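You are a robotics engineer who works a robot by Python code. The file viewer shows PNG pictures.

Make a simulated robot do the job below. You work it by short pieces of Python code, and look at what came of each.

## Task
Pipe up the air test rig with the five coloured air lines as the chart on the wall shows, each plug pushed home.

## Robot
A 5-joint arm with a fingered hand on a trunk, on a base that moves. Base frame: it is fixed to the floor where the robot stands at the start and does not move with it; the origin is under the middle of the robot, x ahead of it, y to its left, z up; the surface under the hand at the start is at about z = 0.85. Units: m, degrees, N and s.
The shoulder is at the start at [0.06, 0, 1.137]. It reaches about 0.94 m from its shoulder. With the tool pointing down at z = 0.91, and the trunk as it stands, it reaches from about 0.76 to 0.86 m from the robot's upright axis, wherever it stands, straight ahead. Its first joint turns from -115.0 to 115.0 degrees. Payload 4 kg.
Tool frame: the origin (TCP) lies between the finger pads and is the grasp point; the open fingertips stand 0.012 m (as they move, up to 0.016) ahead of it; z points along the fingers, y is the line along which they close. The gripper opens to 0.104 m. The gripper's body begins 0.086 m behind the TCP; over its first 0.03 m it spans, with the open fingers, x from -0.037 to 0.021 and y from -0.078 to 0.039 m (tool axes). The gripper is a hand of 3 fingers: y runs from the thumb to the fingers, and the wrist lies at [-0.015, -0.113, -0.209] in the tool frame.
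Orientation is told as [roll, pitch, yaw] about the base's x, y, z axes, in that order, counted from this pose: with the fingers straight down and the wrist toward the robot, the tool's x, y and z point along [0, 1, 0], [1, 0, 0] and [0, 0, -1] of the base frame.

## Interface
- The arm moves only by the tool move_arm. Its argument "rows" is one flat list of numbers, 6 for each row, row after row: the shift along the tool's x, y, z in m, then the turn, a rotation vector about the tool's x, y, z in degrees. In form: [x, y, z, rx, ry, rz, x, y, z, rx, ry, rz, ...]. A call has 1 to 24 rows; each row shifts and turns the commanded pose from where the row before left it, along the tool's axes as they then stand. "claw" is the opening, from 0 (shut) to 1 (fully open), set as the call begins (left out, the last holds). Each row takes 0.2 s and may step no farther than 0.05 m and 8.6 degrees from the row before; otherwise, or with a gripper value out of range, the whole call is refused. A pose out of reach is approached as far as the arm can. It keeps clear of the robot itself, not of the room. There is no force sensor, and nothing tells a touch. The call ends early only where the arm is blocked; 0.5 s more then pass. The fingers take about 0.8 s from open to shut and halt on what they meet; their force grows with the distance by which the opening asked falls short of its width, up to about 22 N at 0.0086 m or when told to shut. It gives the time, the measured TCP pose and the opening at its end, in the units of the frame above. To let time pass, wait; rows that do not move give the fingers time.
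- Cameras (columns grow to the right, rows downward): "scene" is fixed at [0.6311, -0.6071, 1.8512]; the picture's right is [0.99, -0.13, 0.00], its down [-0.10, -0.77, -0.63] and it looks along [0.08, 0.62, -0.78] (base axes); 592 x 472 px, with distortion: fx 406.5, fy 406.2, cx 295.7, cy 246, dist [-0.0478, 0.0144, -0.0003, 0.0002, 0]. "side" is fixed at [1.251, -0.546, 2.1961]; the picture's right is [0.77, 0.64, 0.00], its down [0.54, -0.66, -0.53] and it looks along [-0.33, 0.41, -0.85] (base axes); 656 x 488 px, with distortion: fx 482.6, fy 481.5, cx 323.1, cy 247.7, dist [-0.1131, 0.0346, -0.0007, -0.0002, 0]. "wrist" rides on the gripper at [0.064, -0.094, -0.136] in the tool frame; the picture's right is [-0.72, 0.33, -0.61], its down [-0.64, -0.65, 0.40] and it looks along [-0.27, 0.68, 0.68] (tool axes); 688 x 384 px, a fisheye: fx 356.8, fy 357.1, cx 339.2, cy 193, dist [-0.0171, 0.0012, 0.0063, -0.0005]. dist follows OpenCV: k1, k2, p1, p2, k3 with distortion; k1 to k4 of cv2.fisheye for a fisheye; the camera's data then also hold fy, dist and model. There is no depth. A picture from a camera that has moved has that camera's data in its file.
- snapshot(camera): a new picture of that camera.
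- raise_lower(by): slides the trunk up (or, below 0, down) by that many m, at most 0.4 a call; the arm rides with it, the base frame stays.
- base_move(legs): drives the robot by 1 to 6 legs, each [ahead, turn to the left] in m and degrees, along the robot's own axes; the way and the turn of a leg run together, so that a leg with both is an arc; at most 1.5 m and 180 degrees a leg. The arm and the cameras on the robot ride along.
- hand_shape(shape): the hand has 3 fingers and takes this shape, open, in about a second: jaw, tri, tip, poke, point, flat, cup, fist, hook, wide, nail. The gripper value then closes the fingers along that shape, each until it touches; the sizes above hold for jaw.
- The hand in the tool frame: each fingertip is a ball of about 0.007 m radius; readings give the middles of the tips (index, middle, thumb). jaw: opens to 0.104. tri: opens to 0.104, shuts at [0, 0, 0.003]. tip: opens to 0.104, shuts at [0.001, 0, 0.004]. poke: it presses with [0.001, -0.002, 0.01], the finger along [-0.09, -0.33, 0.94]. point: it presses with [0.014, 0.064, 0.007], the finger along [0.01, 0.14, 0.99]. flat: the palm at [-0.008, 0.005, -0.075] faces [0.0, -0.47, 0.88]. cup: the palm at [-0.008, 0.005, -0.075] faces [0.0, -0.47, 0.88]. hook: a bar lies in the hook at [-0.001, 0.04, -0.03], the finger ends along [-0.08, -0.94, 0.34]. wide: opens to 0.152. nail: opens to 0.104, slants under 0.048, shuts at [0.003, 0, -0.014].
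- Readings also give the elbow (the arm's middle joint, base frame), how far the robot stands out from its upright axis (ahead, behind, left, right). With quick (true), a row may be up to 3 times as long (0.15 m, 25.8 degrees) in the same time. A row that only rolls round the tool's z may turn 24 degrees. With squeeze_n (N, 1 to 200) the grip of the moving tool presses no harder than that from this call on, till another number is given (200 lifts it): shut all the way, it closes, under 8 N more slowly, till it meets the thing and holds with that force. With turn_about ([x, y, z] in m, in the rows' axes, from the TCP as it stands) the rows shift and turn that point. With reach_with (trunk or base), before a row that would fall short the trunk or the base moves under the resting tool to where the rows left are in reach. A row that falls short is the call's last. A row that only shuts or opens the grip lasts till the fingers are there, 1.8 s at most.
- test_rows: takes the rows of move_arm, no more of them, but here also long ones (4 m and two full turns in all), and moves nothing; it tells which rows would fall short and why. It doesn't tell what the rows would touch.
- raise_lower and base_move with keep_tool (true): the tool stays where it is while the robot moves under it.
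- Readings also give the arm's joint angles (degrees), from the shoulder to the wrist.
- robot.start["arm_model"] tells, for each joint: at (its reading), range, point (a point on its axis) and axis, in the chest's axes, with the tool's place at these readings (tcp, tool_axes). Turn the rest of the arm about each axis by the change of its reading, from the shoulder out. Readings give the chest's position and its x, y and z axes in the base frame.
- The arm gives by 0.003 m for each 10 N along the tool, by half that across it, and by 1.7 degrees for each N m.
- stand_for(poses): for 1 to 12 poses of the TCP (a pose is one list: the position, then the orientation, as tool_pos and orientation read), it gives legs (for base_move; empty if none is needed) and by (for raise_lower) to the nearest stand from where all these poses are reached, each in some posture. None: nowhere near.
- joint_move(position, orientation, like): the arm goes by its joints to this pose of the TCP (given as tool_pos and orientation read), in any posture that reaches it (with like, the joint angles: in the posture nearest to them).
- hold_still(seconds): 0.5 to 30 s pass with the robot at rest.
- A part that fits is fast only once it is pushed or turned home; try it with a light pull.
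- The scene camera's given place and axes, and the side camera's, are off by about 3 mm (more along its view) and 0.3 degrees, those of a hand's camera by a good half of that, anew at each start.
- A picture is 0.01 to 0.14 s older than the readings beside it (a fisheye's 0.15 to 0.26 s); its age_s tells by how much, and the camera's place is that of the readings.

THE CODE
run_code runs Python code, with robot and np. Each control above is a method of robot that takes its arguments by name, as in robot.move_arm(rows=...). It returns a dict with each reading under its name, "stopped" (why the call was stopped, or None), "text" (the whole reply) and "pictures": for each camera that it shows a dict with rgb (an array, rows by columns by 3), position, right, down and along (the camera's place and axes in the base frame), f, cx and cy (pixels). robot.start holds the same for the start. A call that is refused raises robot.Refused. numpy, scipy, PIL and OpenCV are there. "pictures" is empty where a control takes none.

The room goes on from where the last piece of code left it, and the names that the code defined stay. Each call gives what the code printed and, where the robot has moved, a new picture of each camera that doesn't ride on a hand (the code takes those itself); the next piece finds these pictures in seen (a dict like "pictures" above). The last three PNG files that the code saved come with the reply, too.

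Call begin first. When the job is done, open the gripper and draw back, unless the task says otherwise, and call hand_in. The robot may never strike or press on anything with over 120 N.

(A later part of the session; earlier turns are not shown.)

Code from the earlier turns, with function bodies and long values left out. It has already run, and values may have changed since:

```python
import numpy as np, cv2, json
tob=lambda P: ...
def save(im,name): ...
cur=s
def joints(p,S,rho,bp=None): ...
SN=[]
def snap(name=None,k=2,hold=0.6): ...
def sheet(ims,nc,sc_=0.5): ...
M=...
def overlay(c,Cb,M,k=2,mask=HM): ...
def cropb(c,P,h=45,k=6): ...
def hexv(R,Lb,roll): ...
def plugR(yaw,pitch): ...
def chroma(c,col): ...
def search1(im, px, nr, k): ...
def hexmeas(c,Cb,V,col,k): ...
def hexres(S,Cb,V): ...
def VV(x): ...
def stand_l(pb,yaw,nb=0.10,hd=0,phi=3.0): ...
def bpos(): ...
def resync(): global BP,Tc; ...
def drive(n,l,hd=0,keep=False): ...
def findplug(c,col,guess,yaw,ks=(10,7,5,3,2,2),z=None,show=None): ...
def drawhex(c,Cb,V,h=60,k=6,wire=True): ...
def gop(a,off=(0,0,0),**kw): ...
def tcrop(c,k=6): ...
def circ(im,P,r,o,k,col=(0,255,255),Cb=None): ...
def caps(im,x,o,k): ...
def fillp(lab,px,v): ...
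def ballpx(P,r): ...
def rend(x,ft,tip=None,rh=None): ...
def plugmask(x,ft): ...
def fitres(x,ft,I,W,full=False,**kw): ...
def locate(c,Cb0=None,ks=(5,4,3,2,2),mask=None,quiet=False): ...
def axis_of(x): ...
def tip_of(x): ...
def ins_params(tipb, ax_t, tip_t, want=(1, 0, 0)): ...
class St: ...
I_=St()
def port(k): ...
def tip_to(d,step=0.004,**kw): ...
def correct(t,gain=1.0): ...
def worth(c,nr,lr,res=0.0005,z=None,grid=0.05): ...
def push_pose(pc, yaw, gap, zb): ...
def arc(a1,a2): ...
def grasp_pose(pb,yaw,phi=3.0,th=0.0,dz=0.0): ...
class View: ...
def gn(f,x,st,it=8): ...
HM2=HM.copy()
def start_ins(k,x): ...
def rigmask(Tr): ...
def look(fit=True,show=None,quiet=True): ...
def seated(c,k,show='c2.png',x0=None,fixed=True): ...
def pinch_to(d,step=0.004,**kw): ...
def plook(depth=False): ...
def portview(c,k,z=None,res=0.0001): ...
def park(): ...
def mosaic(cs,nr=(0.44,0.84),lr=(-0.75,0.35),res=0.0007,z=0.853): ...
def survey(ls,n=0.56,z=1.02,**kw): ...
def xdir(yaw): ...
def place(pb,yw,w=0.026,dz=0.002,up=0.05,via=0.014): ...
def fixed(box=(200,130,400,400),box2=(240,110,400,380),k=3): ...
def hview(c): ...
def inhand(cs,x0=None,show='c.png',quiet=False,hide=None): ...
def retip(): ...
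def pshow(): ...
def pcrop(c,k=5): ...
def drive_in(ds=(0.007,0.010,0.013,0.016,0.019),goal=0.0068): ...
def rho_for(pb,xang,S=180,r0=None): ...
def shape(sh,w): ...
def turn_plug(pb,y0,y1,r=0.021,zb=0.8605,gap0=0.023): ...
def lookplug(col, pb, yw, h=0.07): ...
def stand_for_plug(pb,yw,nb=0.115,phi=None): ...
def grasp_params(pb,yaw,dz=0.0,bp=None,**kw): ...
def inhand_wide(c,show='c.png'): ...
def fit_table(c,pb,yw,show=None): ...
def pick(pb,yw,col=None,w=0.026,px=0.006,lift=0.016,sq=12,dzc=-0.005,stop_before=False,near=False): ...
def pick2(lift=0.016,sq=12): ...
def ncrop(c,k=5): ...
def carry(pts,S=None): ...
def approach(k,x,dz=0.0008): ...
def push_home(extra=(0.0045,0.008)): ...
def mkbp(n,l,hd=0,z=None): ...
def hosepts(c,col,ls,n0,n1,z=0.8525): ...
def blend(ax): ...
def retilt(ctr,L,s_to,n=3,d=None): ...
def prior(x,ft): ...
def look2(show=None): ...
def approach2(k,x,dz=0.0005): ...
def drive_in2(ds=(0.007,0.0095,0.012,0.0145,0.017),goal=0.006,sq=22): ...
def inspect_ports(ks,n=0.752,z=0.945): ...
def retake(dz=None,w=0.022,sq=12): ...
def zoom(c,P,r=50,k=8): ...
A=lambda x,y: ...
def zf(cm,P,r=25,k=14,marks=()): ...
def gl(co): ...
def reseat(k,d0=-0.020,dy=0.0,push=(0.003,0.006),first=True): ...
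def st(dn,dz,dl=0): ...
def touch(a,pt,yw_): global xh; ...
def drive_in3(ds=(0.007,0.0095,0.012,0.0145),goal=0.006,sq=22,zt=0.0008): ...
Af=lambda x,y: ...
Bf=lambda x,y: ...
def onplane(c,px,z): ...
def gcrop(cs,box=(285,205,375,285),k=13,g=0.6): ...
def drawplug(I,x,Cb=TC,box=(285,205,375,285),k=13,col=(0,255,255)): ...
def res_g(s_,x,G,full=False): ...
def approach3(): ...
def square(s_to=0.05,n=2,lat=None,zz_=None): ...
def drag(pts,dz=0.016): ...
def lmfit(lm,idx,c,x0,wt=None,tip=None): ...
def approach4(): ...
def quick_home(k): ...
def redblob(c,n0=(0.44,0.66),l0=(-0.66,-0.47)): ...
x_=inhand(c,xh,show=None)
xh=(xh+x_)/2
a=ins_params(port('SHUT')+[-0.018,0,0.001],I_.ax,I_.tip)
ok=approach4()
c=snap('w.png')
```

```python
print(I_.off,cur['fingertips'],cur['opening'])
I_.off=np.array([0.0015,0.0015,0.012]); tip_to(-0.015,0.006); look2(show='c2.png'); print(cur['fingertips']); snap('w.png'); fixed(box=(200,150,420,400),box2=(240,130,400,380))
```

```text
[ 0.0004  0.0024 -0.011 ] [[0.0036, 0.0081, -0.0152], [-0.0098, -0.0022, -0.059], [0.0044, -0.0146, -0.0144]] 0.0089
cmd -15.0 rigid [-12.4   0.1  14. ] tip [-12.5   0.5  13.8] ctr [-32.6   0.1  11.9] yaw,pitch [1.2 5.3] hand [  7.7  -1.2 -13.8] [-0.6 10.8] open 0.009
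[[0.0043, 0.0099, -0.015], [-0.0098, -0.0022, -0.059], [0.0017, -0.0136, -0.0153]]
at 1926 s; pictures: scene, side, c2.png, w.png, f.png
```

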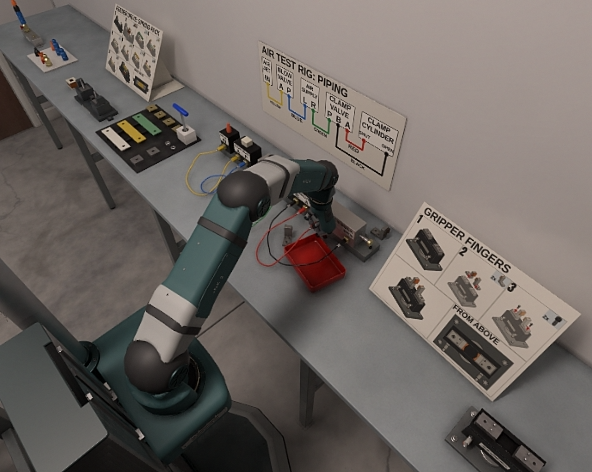

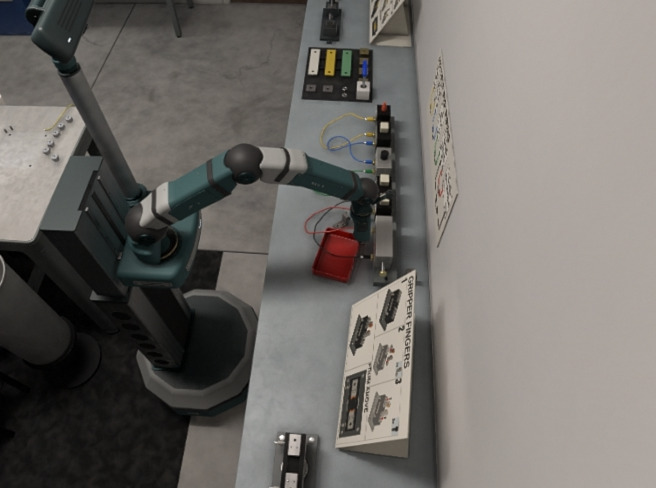

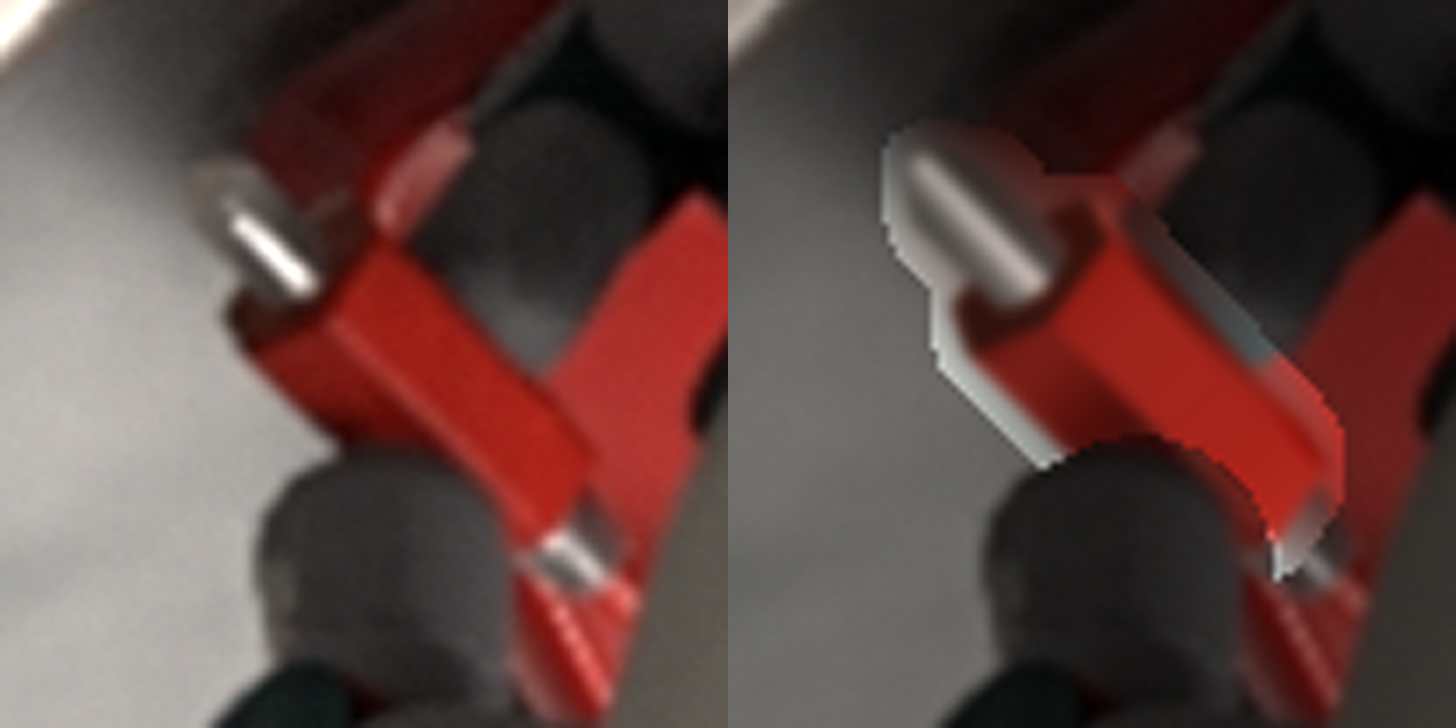

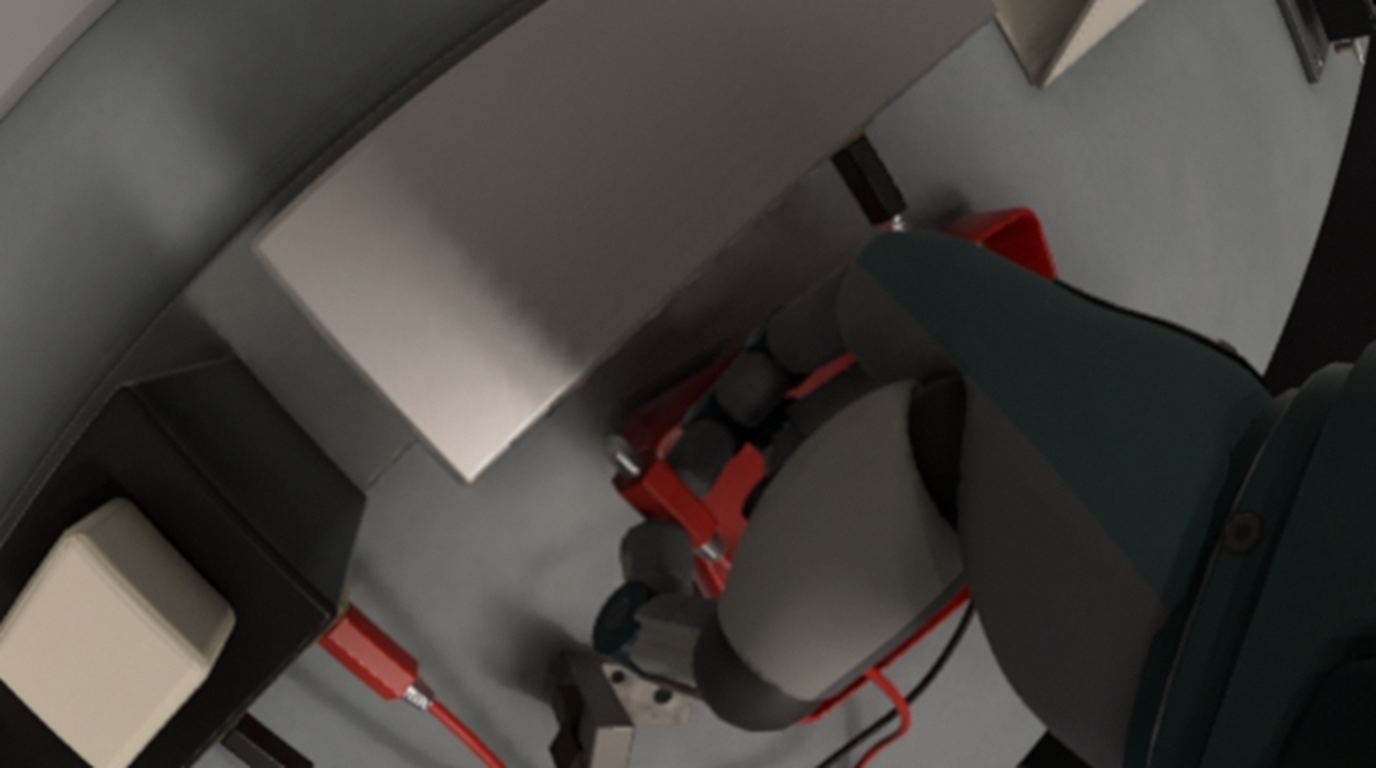

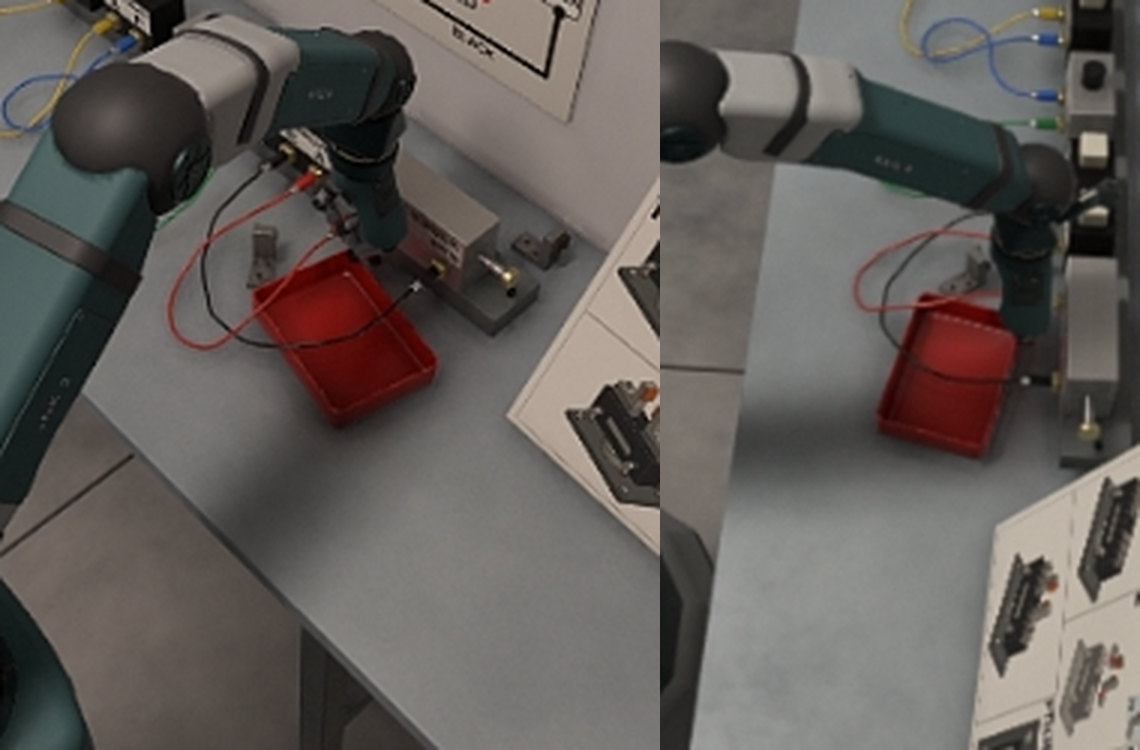

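```python
c_before=SN[-1]; locate(c_before,quiet=True)
I_.off=np.array([0.0,0.001,0.006]); tip_to(-0.011,0.004); I_.off[2]=-0.0005; tip_to(-0.011,0.002); look2(); ps=[SN[-1]]
tip_to(-0.024,0.003); look2(); ps.append(SN[-1])
tip_to(-0.037,0.003); look2(); ps.append(SN[-1]); print(cur['fingertips'])
I_.off[2]=0.02; tip_to(-0.037,0.006); look2(); ps.append(SN[-1])
save(sheet([c['rgb'] for c in ps],2,1.0),'w.png'); fixed(box=(200,150,420,400),box2=(240,130,400,380))
```

```text
cmd -11.0 rigid [-12.3  -0.6   4.5] tip [-11.8   0.3   4.6] ctr [-31.9   0.2   3.1] yaw,pitch [0.3 4.3] hand [  8.2  -2.2 -13.9] [ 0.7 10.6] open 0.0092
cmd -24.0 rigid [-24.1   0.4   4.7] tip [-23.5   1.4   5.1] ctr [-43.6   1.2   3.3] yaw,pitch [0.7 5.3] hand [  8.4  -2.2 -13.9] [-0.1 11.2] open 0.0089
cmd -37.0 rigid [-39.    1.6   4.1] tip [-38.    2.7   5. ] ctr [-58.1   2.5   3.1] yaw,pitch [0.5 5.3] hand [  8.7  -2.4 -14.4] [-0.3 11. ] open 0.0089
[[0.0043, 0.0085, -0.0167], [-0.0092, -0.0019, -0.0585], [0.0025, -0.0143, -0.0139]]
cmd -37.0 rigid [-37.1  -0.5  22.7] tip [-36.4  -0.4  23.3] ctr [-56.4  -0.2  21.2] yaw,pitch [-0.6  6.2] hand [  8.6  -1.7 -14.1] [ 0.2 12.8] open 0.0083
at 1934 s; pictures: scene, side, w.png, f.png
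```

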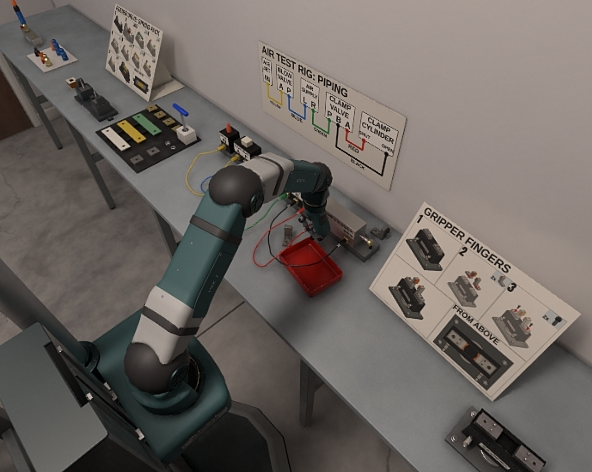

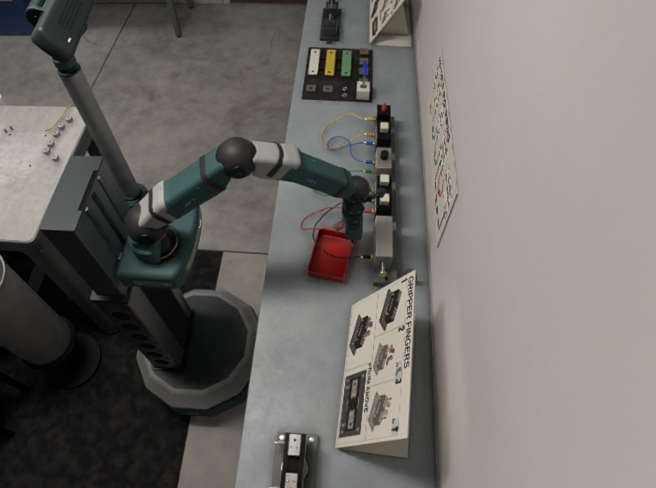

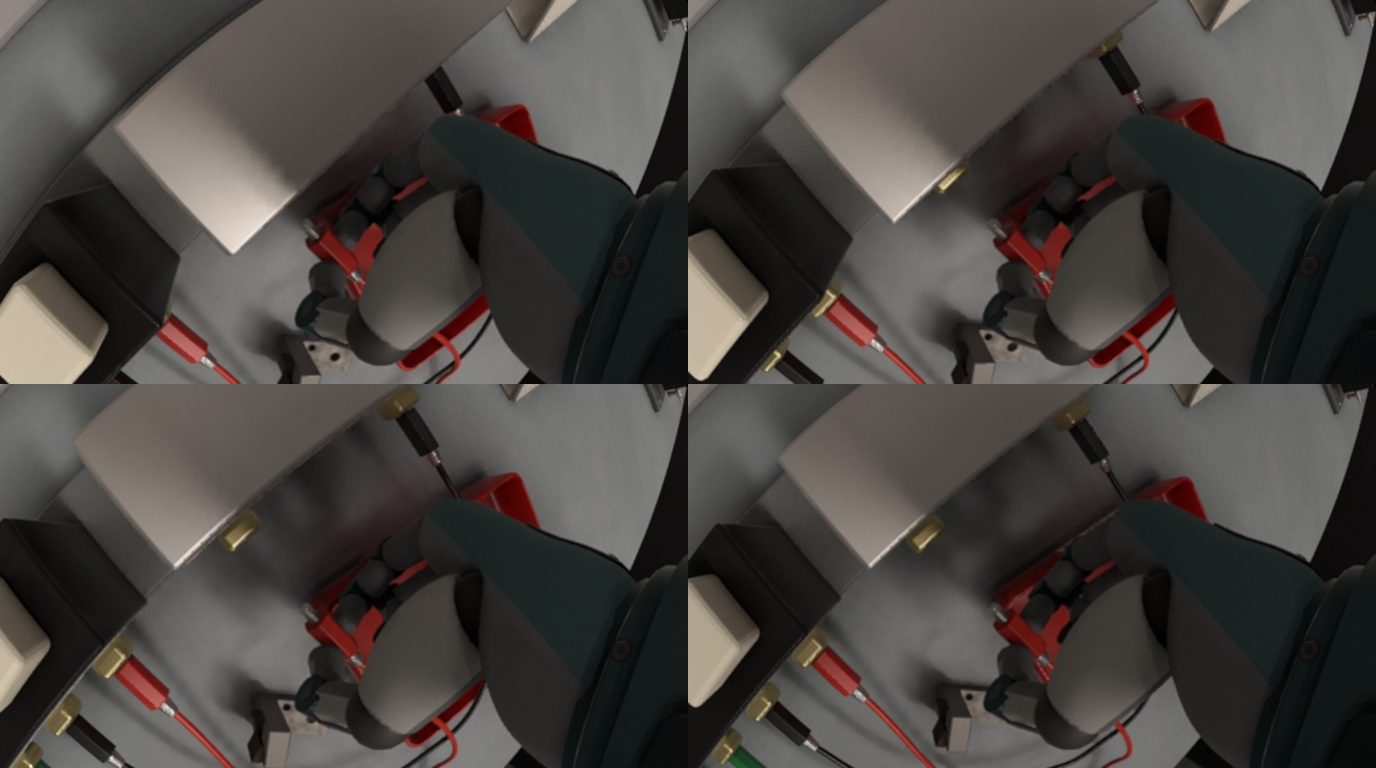

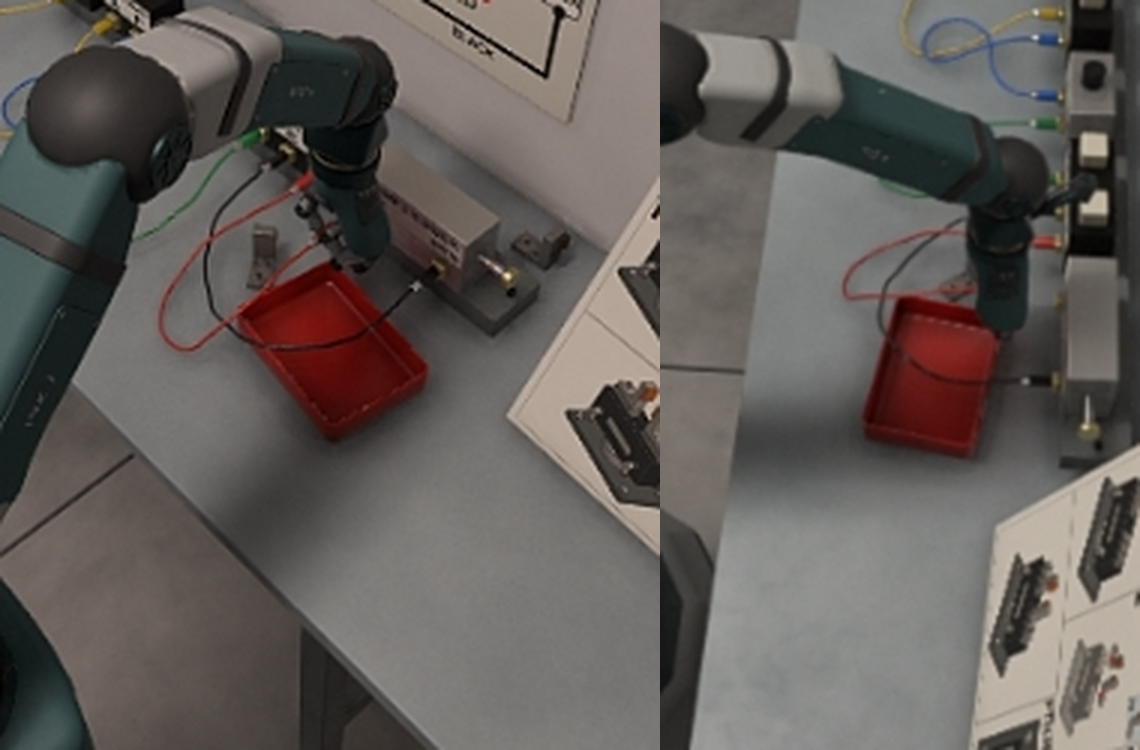

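```python
I_.pics=[]; I_.off=np.array([0.0,0.001,0.02]); tip_to(-0.014,0.008); t=look2(); I_.tip=(I_.tip+tip_of(I_.x))/2; I_.tr=(I_.tr+I_.t)/2
e=I_.tr-[-0.014,0,0.02]; I_.off=np.array([0.0,0.001,0.001])-e*0.8; print(I_.off)
tip_to(-0.014,0.005); t=look2(show='c2.png')
if abs(t[2]-0.001)<0.002:
    correct(t,0.7); tip_to(-0.006); t=look2()
print(I_.off); pshow(); c=snap('w.png')
```

```text
cmd -14.0 rigid [-15.3  -0.7  20.9] tip [-14.8  -0.2  21.3] ctr [-34.8  -0.2  19.1] yaw,pitch [0.1 6.5] hand [  8.4  -1.7 -13.8] [-0.5 12.4] open 0.0083
[0.0008 0.0013 0.0001]
cmd -14.0 rigid [-14.2   1.2   1.5] tip [-14.3   1.6   0.3] ctr [-34.4   1.5  -1.2] yaw,pitch [0.4 4.3] hand [  8.1  -1.4 -13.2] [ 0.7 10.6] open 0.0083
cmd -6.0 rigid [-6.1 -0.6  1.2] tip [-6.1 -0.2  0.1] ctr [-26.2  -0.3  -1.4] yaw,pitch [0.4 4.3] hand [  8.1  -1.4 -13.2] [ 0.7 10.6] open 0.0083
[ 0.001   0.0005 -0.0003]
at 1939 s; pictures: scene, side, c2.png, c.png, w.png
```

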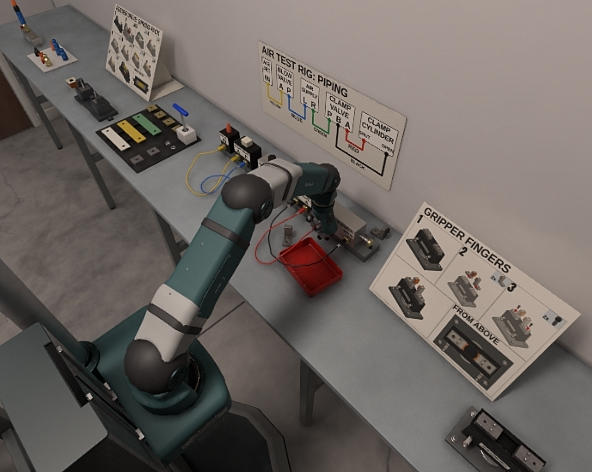

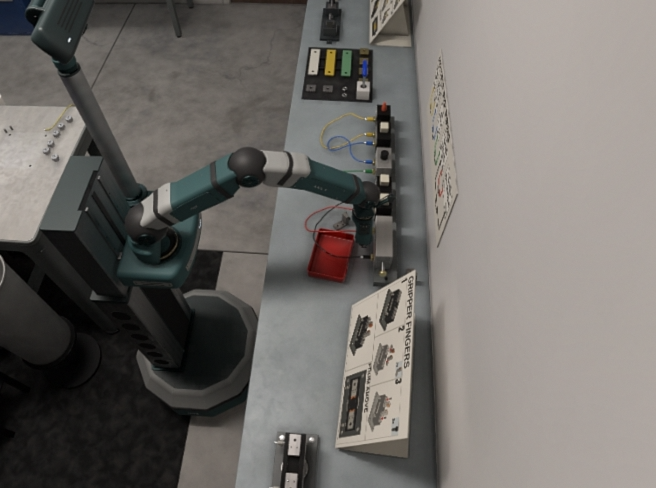

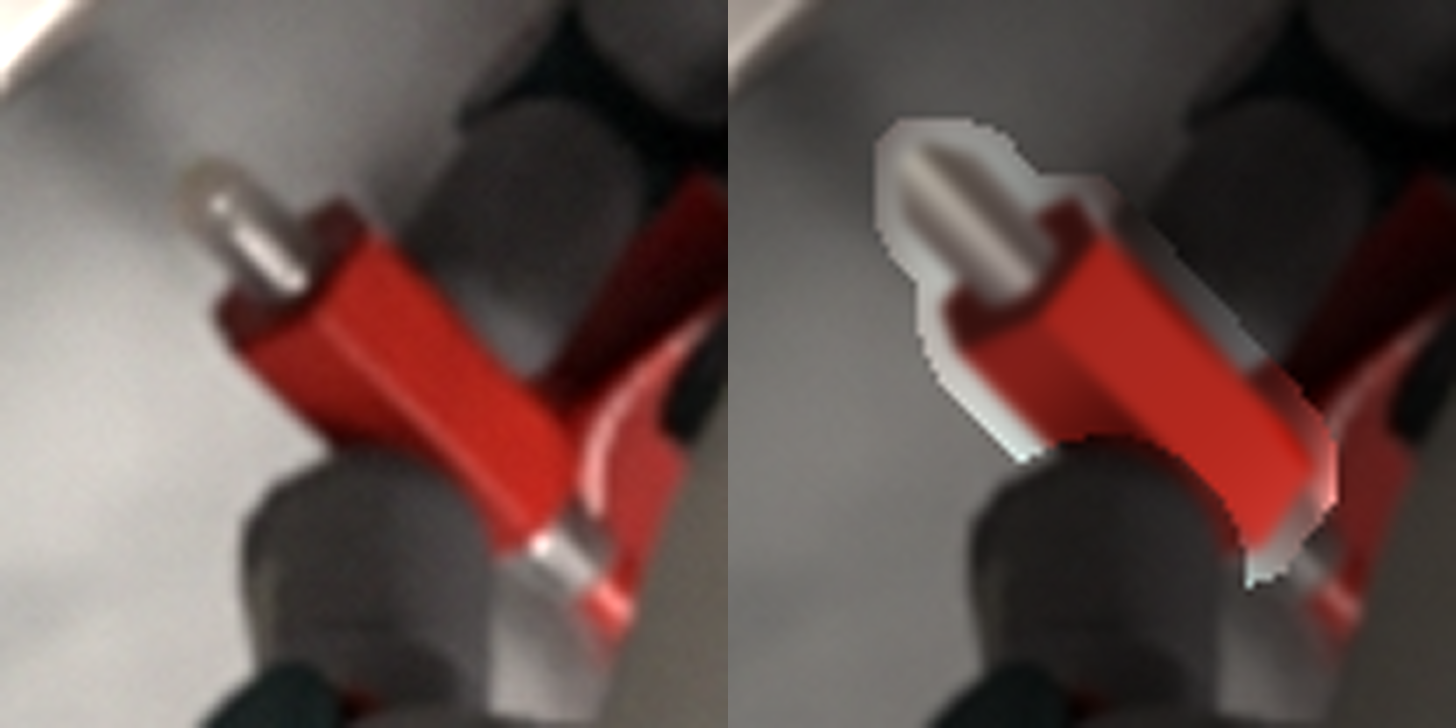

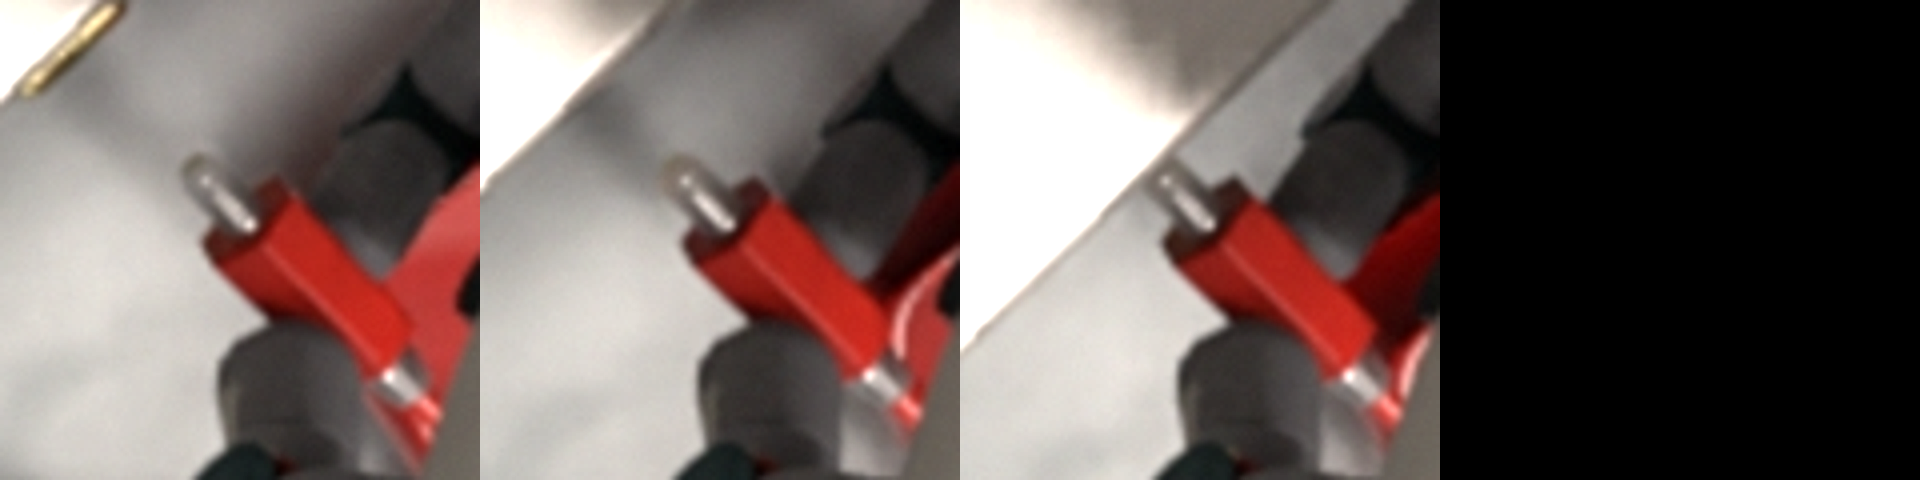

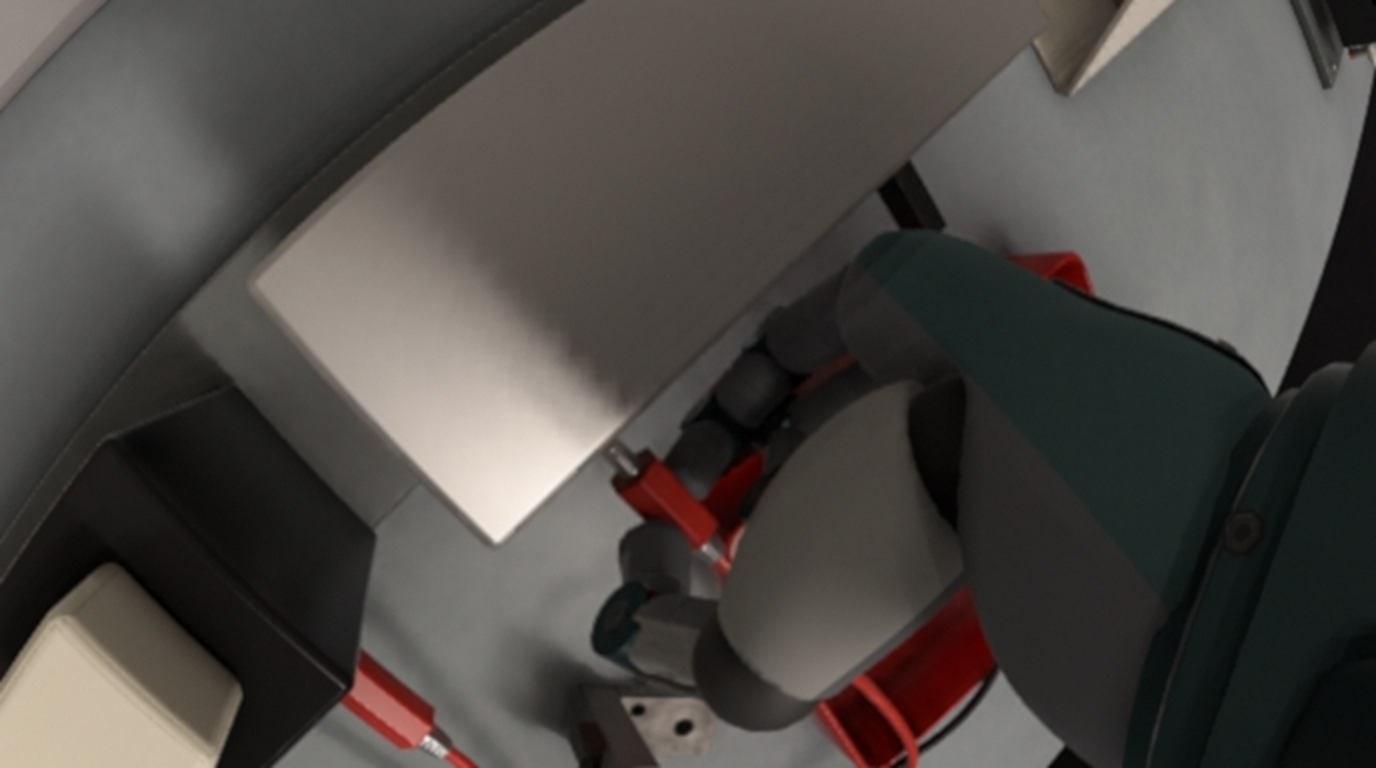

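```python
I_.off[1]+=0.0003; I_.off[2]+=0.0002
I_.pics=[]; tip_to(0.001,0.003); look2(); tip_to(0.004,0.002); look2(show='c2.png'); pshow(); print(cur['fingertips'])
```

```text
cmd 1.0 rigid [ 0.6 -0.7  1.1] tip [ 0.4  0.8 -0. ] ctr [-19.7  -0.6  -0.6] yaw,pitch [4.  1.7] hand [  7.9  -1.8 -14.1] [-0.6  6.3] open 0.0093
cmd 4.0 rigid [ 2.5 -0.5  0.7] tip [2.2 1.3 0.4] ctr [-18.   -0.2  -0.3] yaw,pitch [4.  2.3] hand [  7.6  -2.4 -14.4] [-1.1  6.8] open 0.0083
[[0.0035, 0.0089, -0.0156], [-0.0088, -0.0026, -0.0589], [0.0016, -0.0149, -0.0136]]
at 1942 s; pictures: scene, side, c2.png, c.png
```

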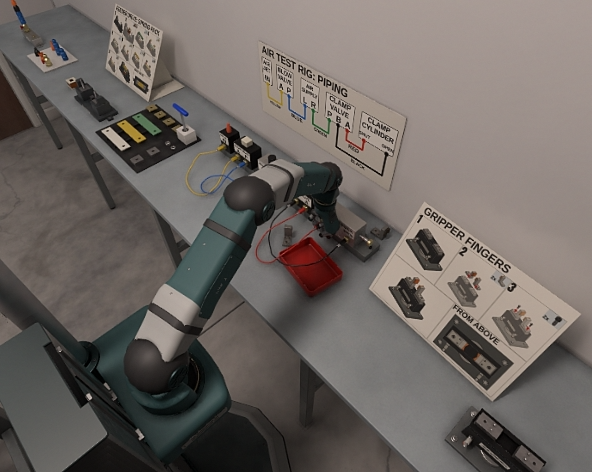

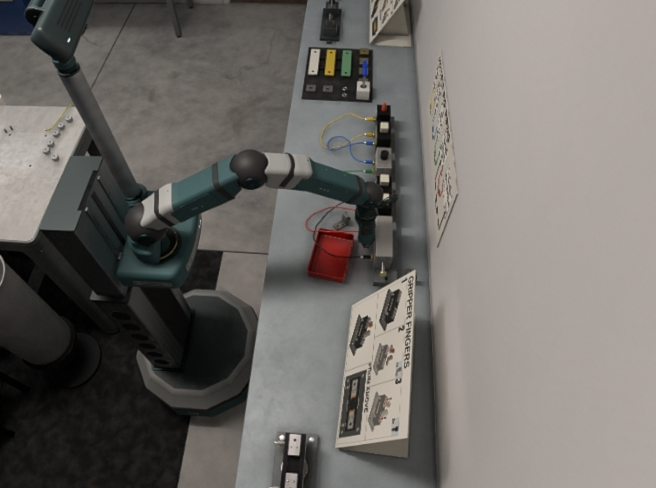

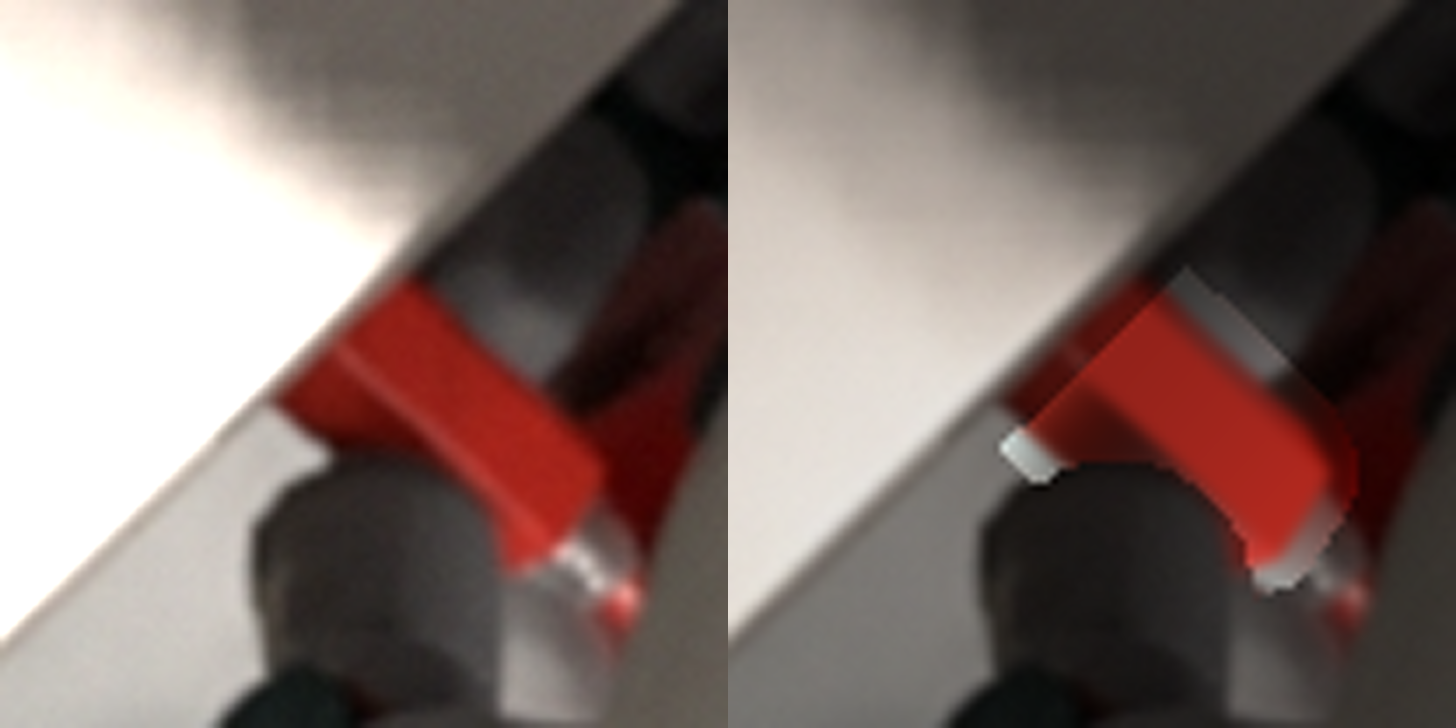

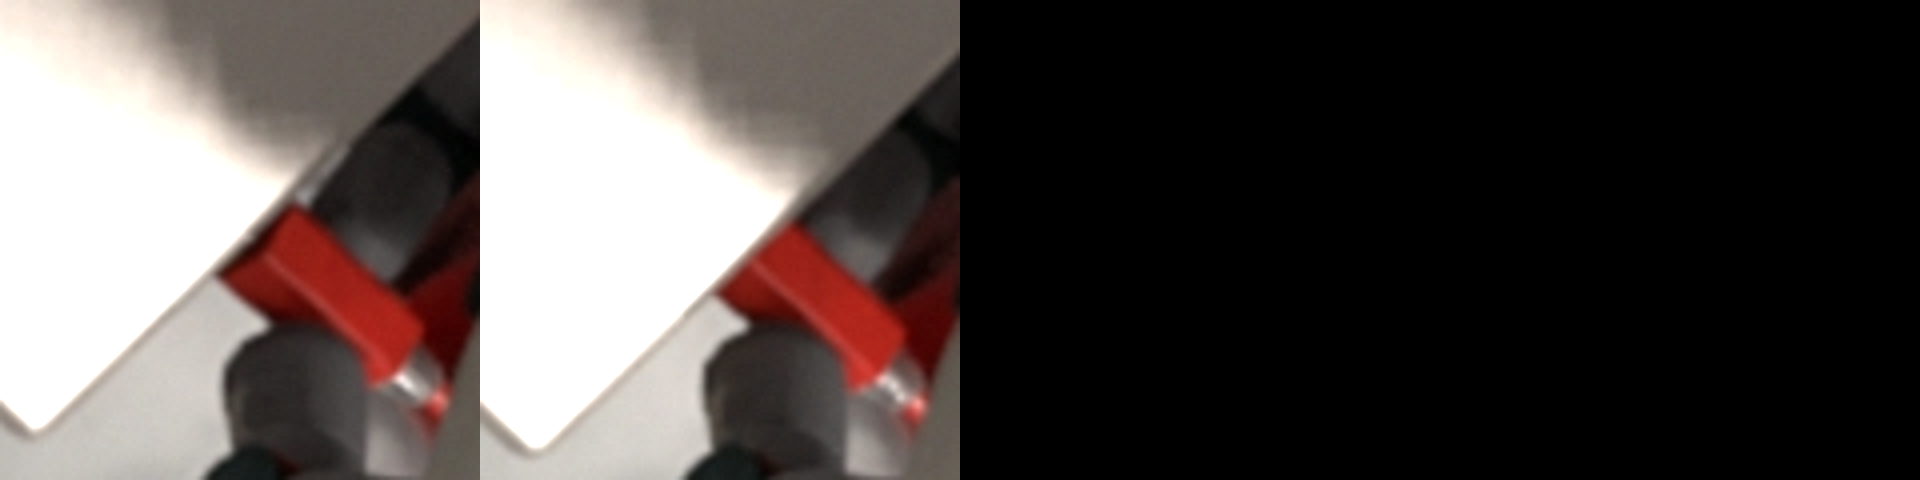

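```python
def retilt2(ctr,L,ax1,n=4,d=0.0045):
    ax0=I_.ax.copy(); ax1=np.array(ax1)/np.linalg.norm(ax1)
    for f_ in np.linspace(0,1,n+1)[1:]:
        ax=ax0*(1-f_)+ax1*f_; ax/=np.linalg.norm(ax); I_.ax=ax; I_.tip=np.array(ctr)+L*ax; tip_to(d,0.002)
I_.pics=[]; print(I_.ax)
ctr=np.array([0.003,-0.0019,-0.0133]); retilt2(ctr,0.0248,[1,-0.015,-0.02],n=2); look2()
retilt2(ctr,0.0248,[1,-0.015,0.06],n=2); look2(show='c2.png'); pshow(); print(cur['fingertips'])
```

```text
[ 0.9897  0.0662 -0.1265]
cmd 4.5 rigid [ 3.9 -0.1  0.7] tip [2.7 0.2 1.2] ctr [-17.5   0.2   1.3] yaw,pitch [-0.2 -0.3] hand [  6.5  -2.5 -13.6] [-0.9  1.3] open 0.0081
cmd 4.5 rigid [3.9 0.6 1.3] tip [2.1 0.2 0.8] ctr [-18.1   1.3   0.6] yaw,pitch [-2.9  0.5] hand [  5.7  -1.8 -12. ] [ 0.6 -0.9] open 0.0081
[[0.0035, 0.0089, -0.0156], [-0.0088, -0.0026, -0.0589], [0.0034, -0.0134, -0.0141]]
at 1946 s; pictures: scene, side, c2.png, c.png
```

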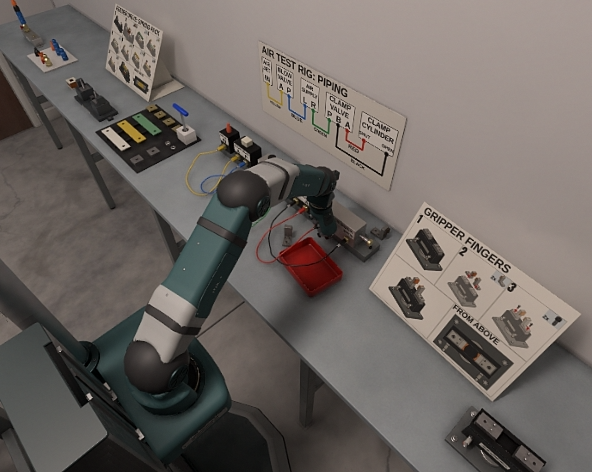

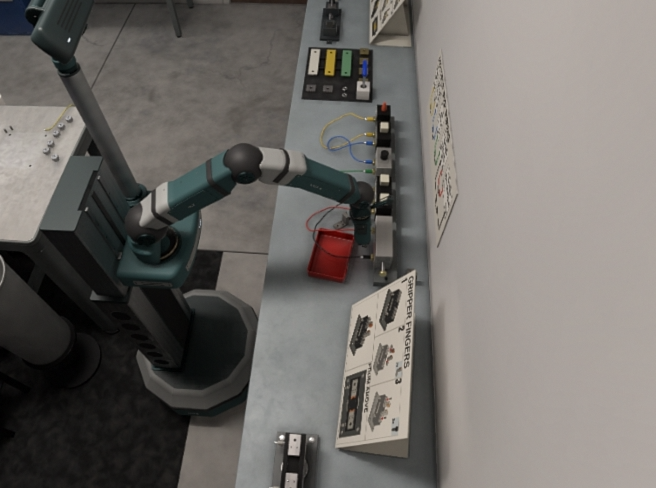

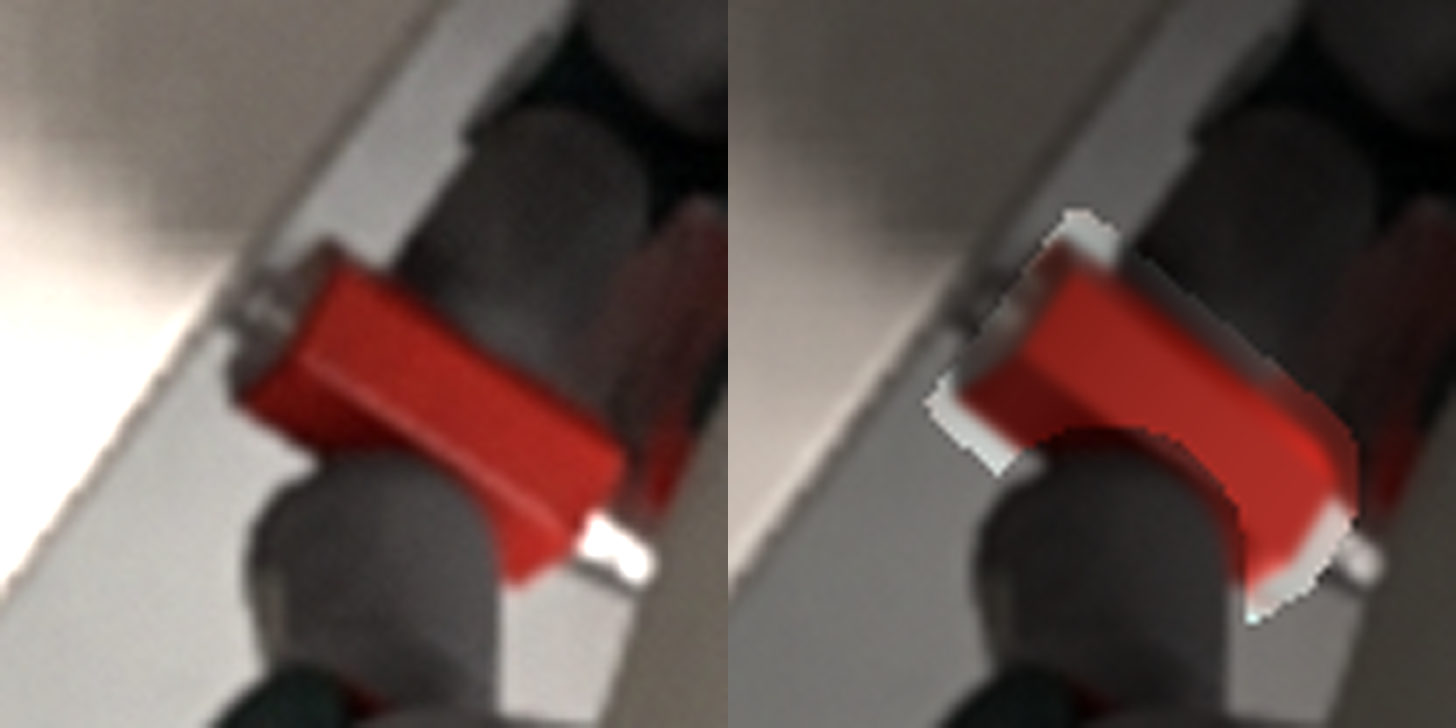

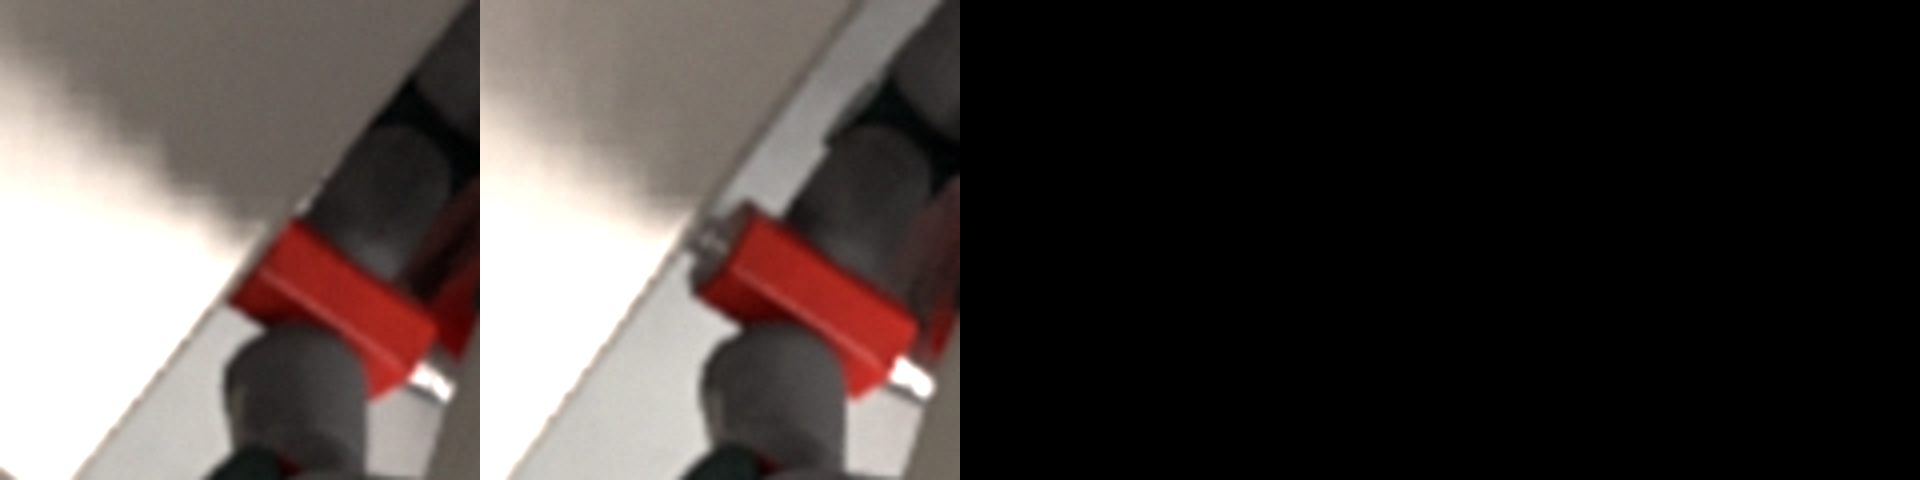

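```python
I_.pics=[]; drive_in3((0.0075,0.010,0.0125),sq=21); pshow(); print(cur['fingertips'])
```

```text
cmd 7.5 rigid [ 6.1 -0.   0.7] tip [ 2.   0.  -0.1] ctr [-18.1   0.6  -0.4] yaw,pitch [-1.7  0.8] hand [  3.5  -1.6 -11.9] [-0.4 -1.5] open 0.0074
cmd 10.0 rigid [ 7.1 -1.6  0.6] tip [ 2.6 -1.  -0. ] ctr [-17.6  -0.9  -0.4] yaw,pitch [-0.2  1.1] hand [  3.   -1.7 -12. ] [-1.7 -2.4] open 0.0072
cmd 12.5 rigid [8.  0.4 0.3] tip [ 3.6 -1.   2.6] ctr [-16.3   1.2  -0.3] yaw,pitch [-6.4  8.2] hand [  3.5  -2.  -12.4] [-1.2  6.9] open 0.0076
[[0.0035, 0.0089, -0.0156], [-0.0088, -0.0026, -0.0589], [0.0016, -0.0136, -0.0139]]
at 1950 s; pictures: scene, side, c.png
```

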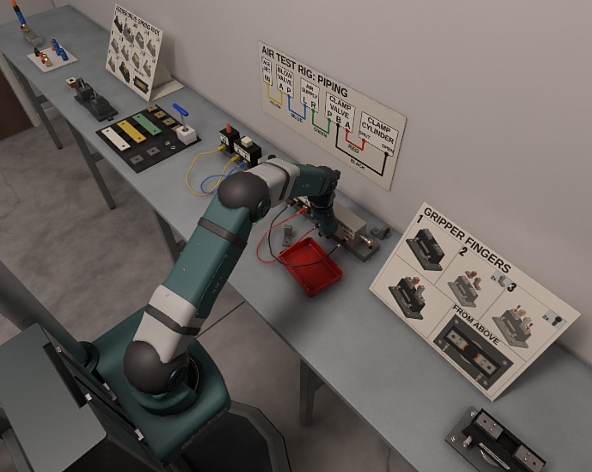

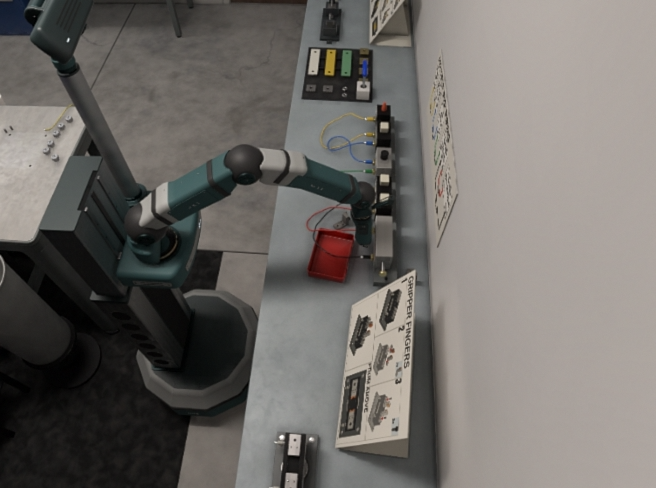

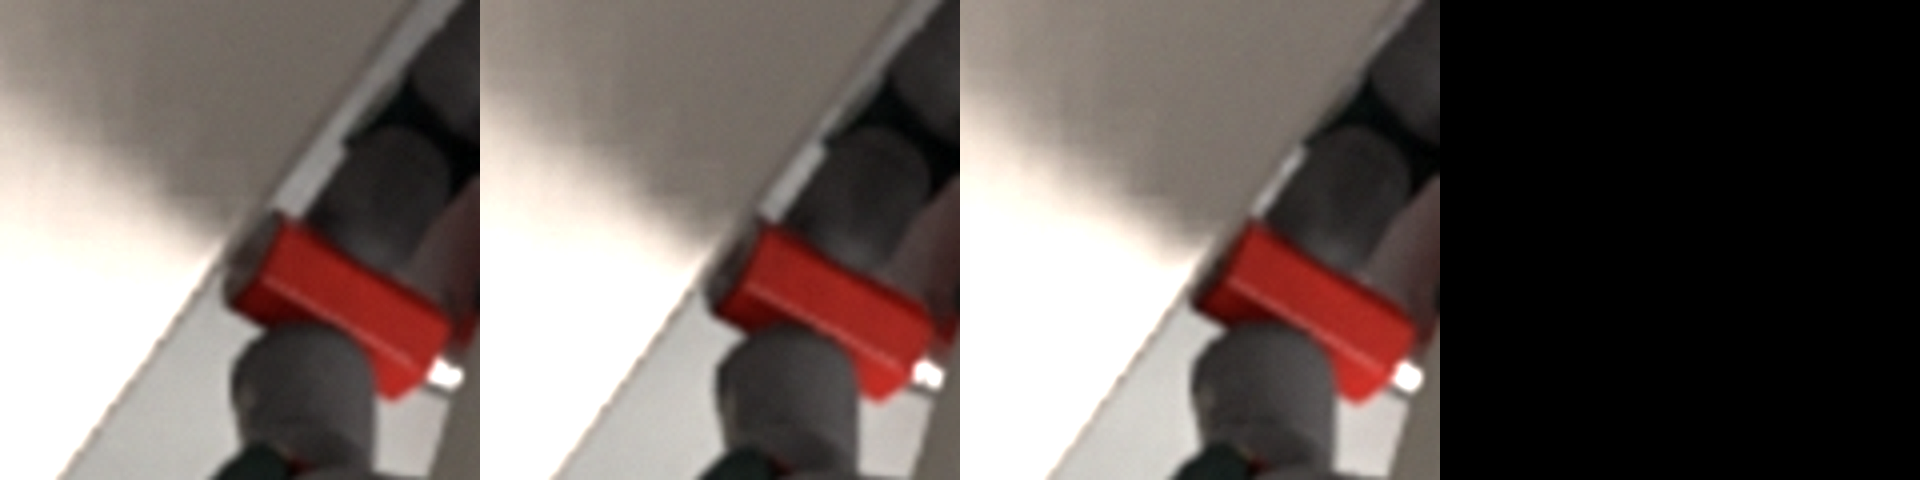

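```python
xg=np.r_[0.003,-0.0017,-0.012,np.radians([-1.5,-3.5]),I_.x[5]]
I_.pics=[]; I_.off[2]+=0.0005
for d_ in (0.015,0.0175):
    I_.x=xg.copy(); tip_to(d_,0.002); look2(show='c2.png')
    if I_.t[0]>0.0058: break
pshow(); print(cur['fingertips'])
```

```text
cmd 15.0 rigid [11.4  0.9  0.8] tip [8.3 1.2 1.6] ctr [-11.9   0.8   2.1] yaw,pitch [ 1.1 -1.3] hand [  4.5  -2.5 -14.2] [-1.3 -5. ] open 0.0069
[[0.0044, 0.0076, -0.0155], [-0.0088, -0.0026, -0.0589], [0.0029, -0.0135, -0.0148]]
at 1952 s; pictures: scene, side, c2.png, c.png
```

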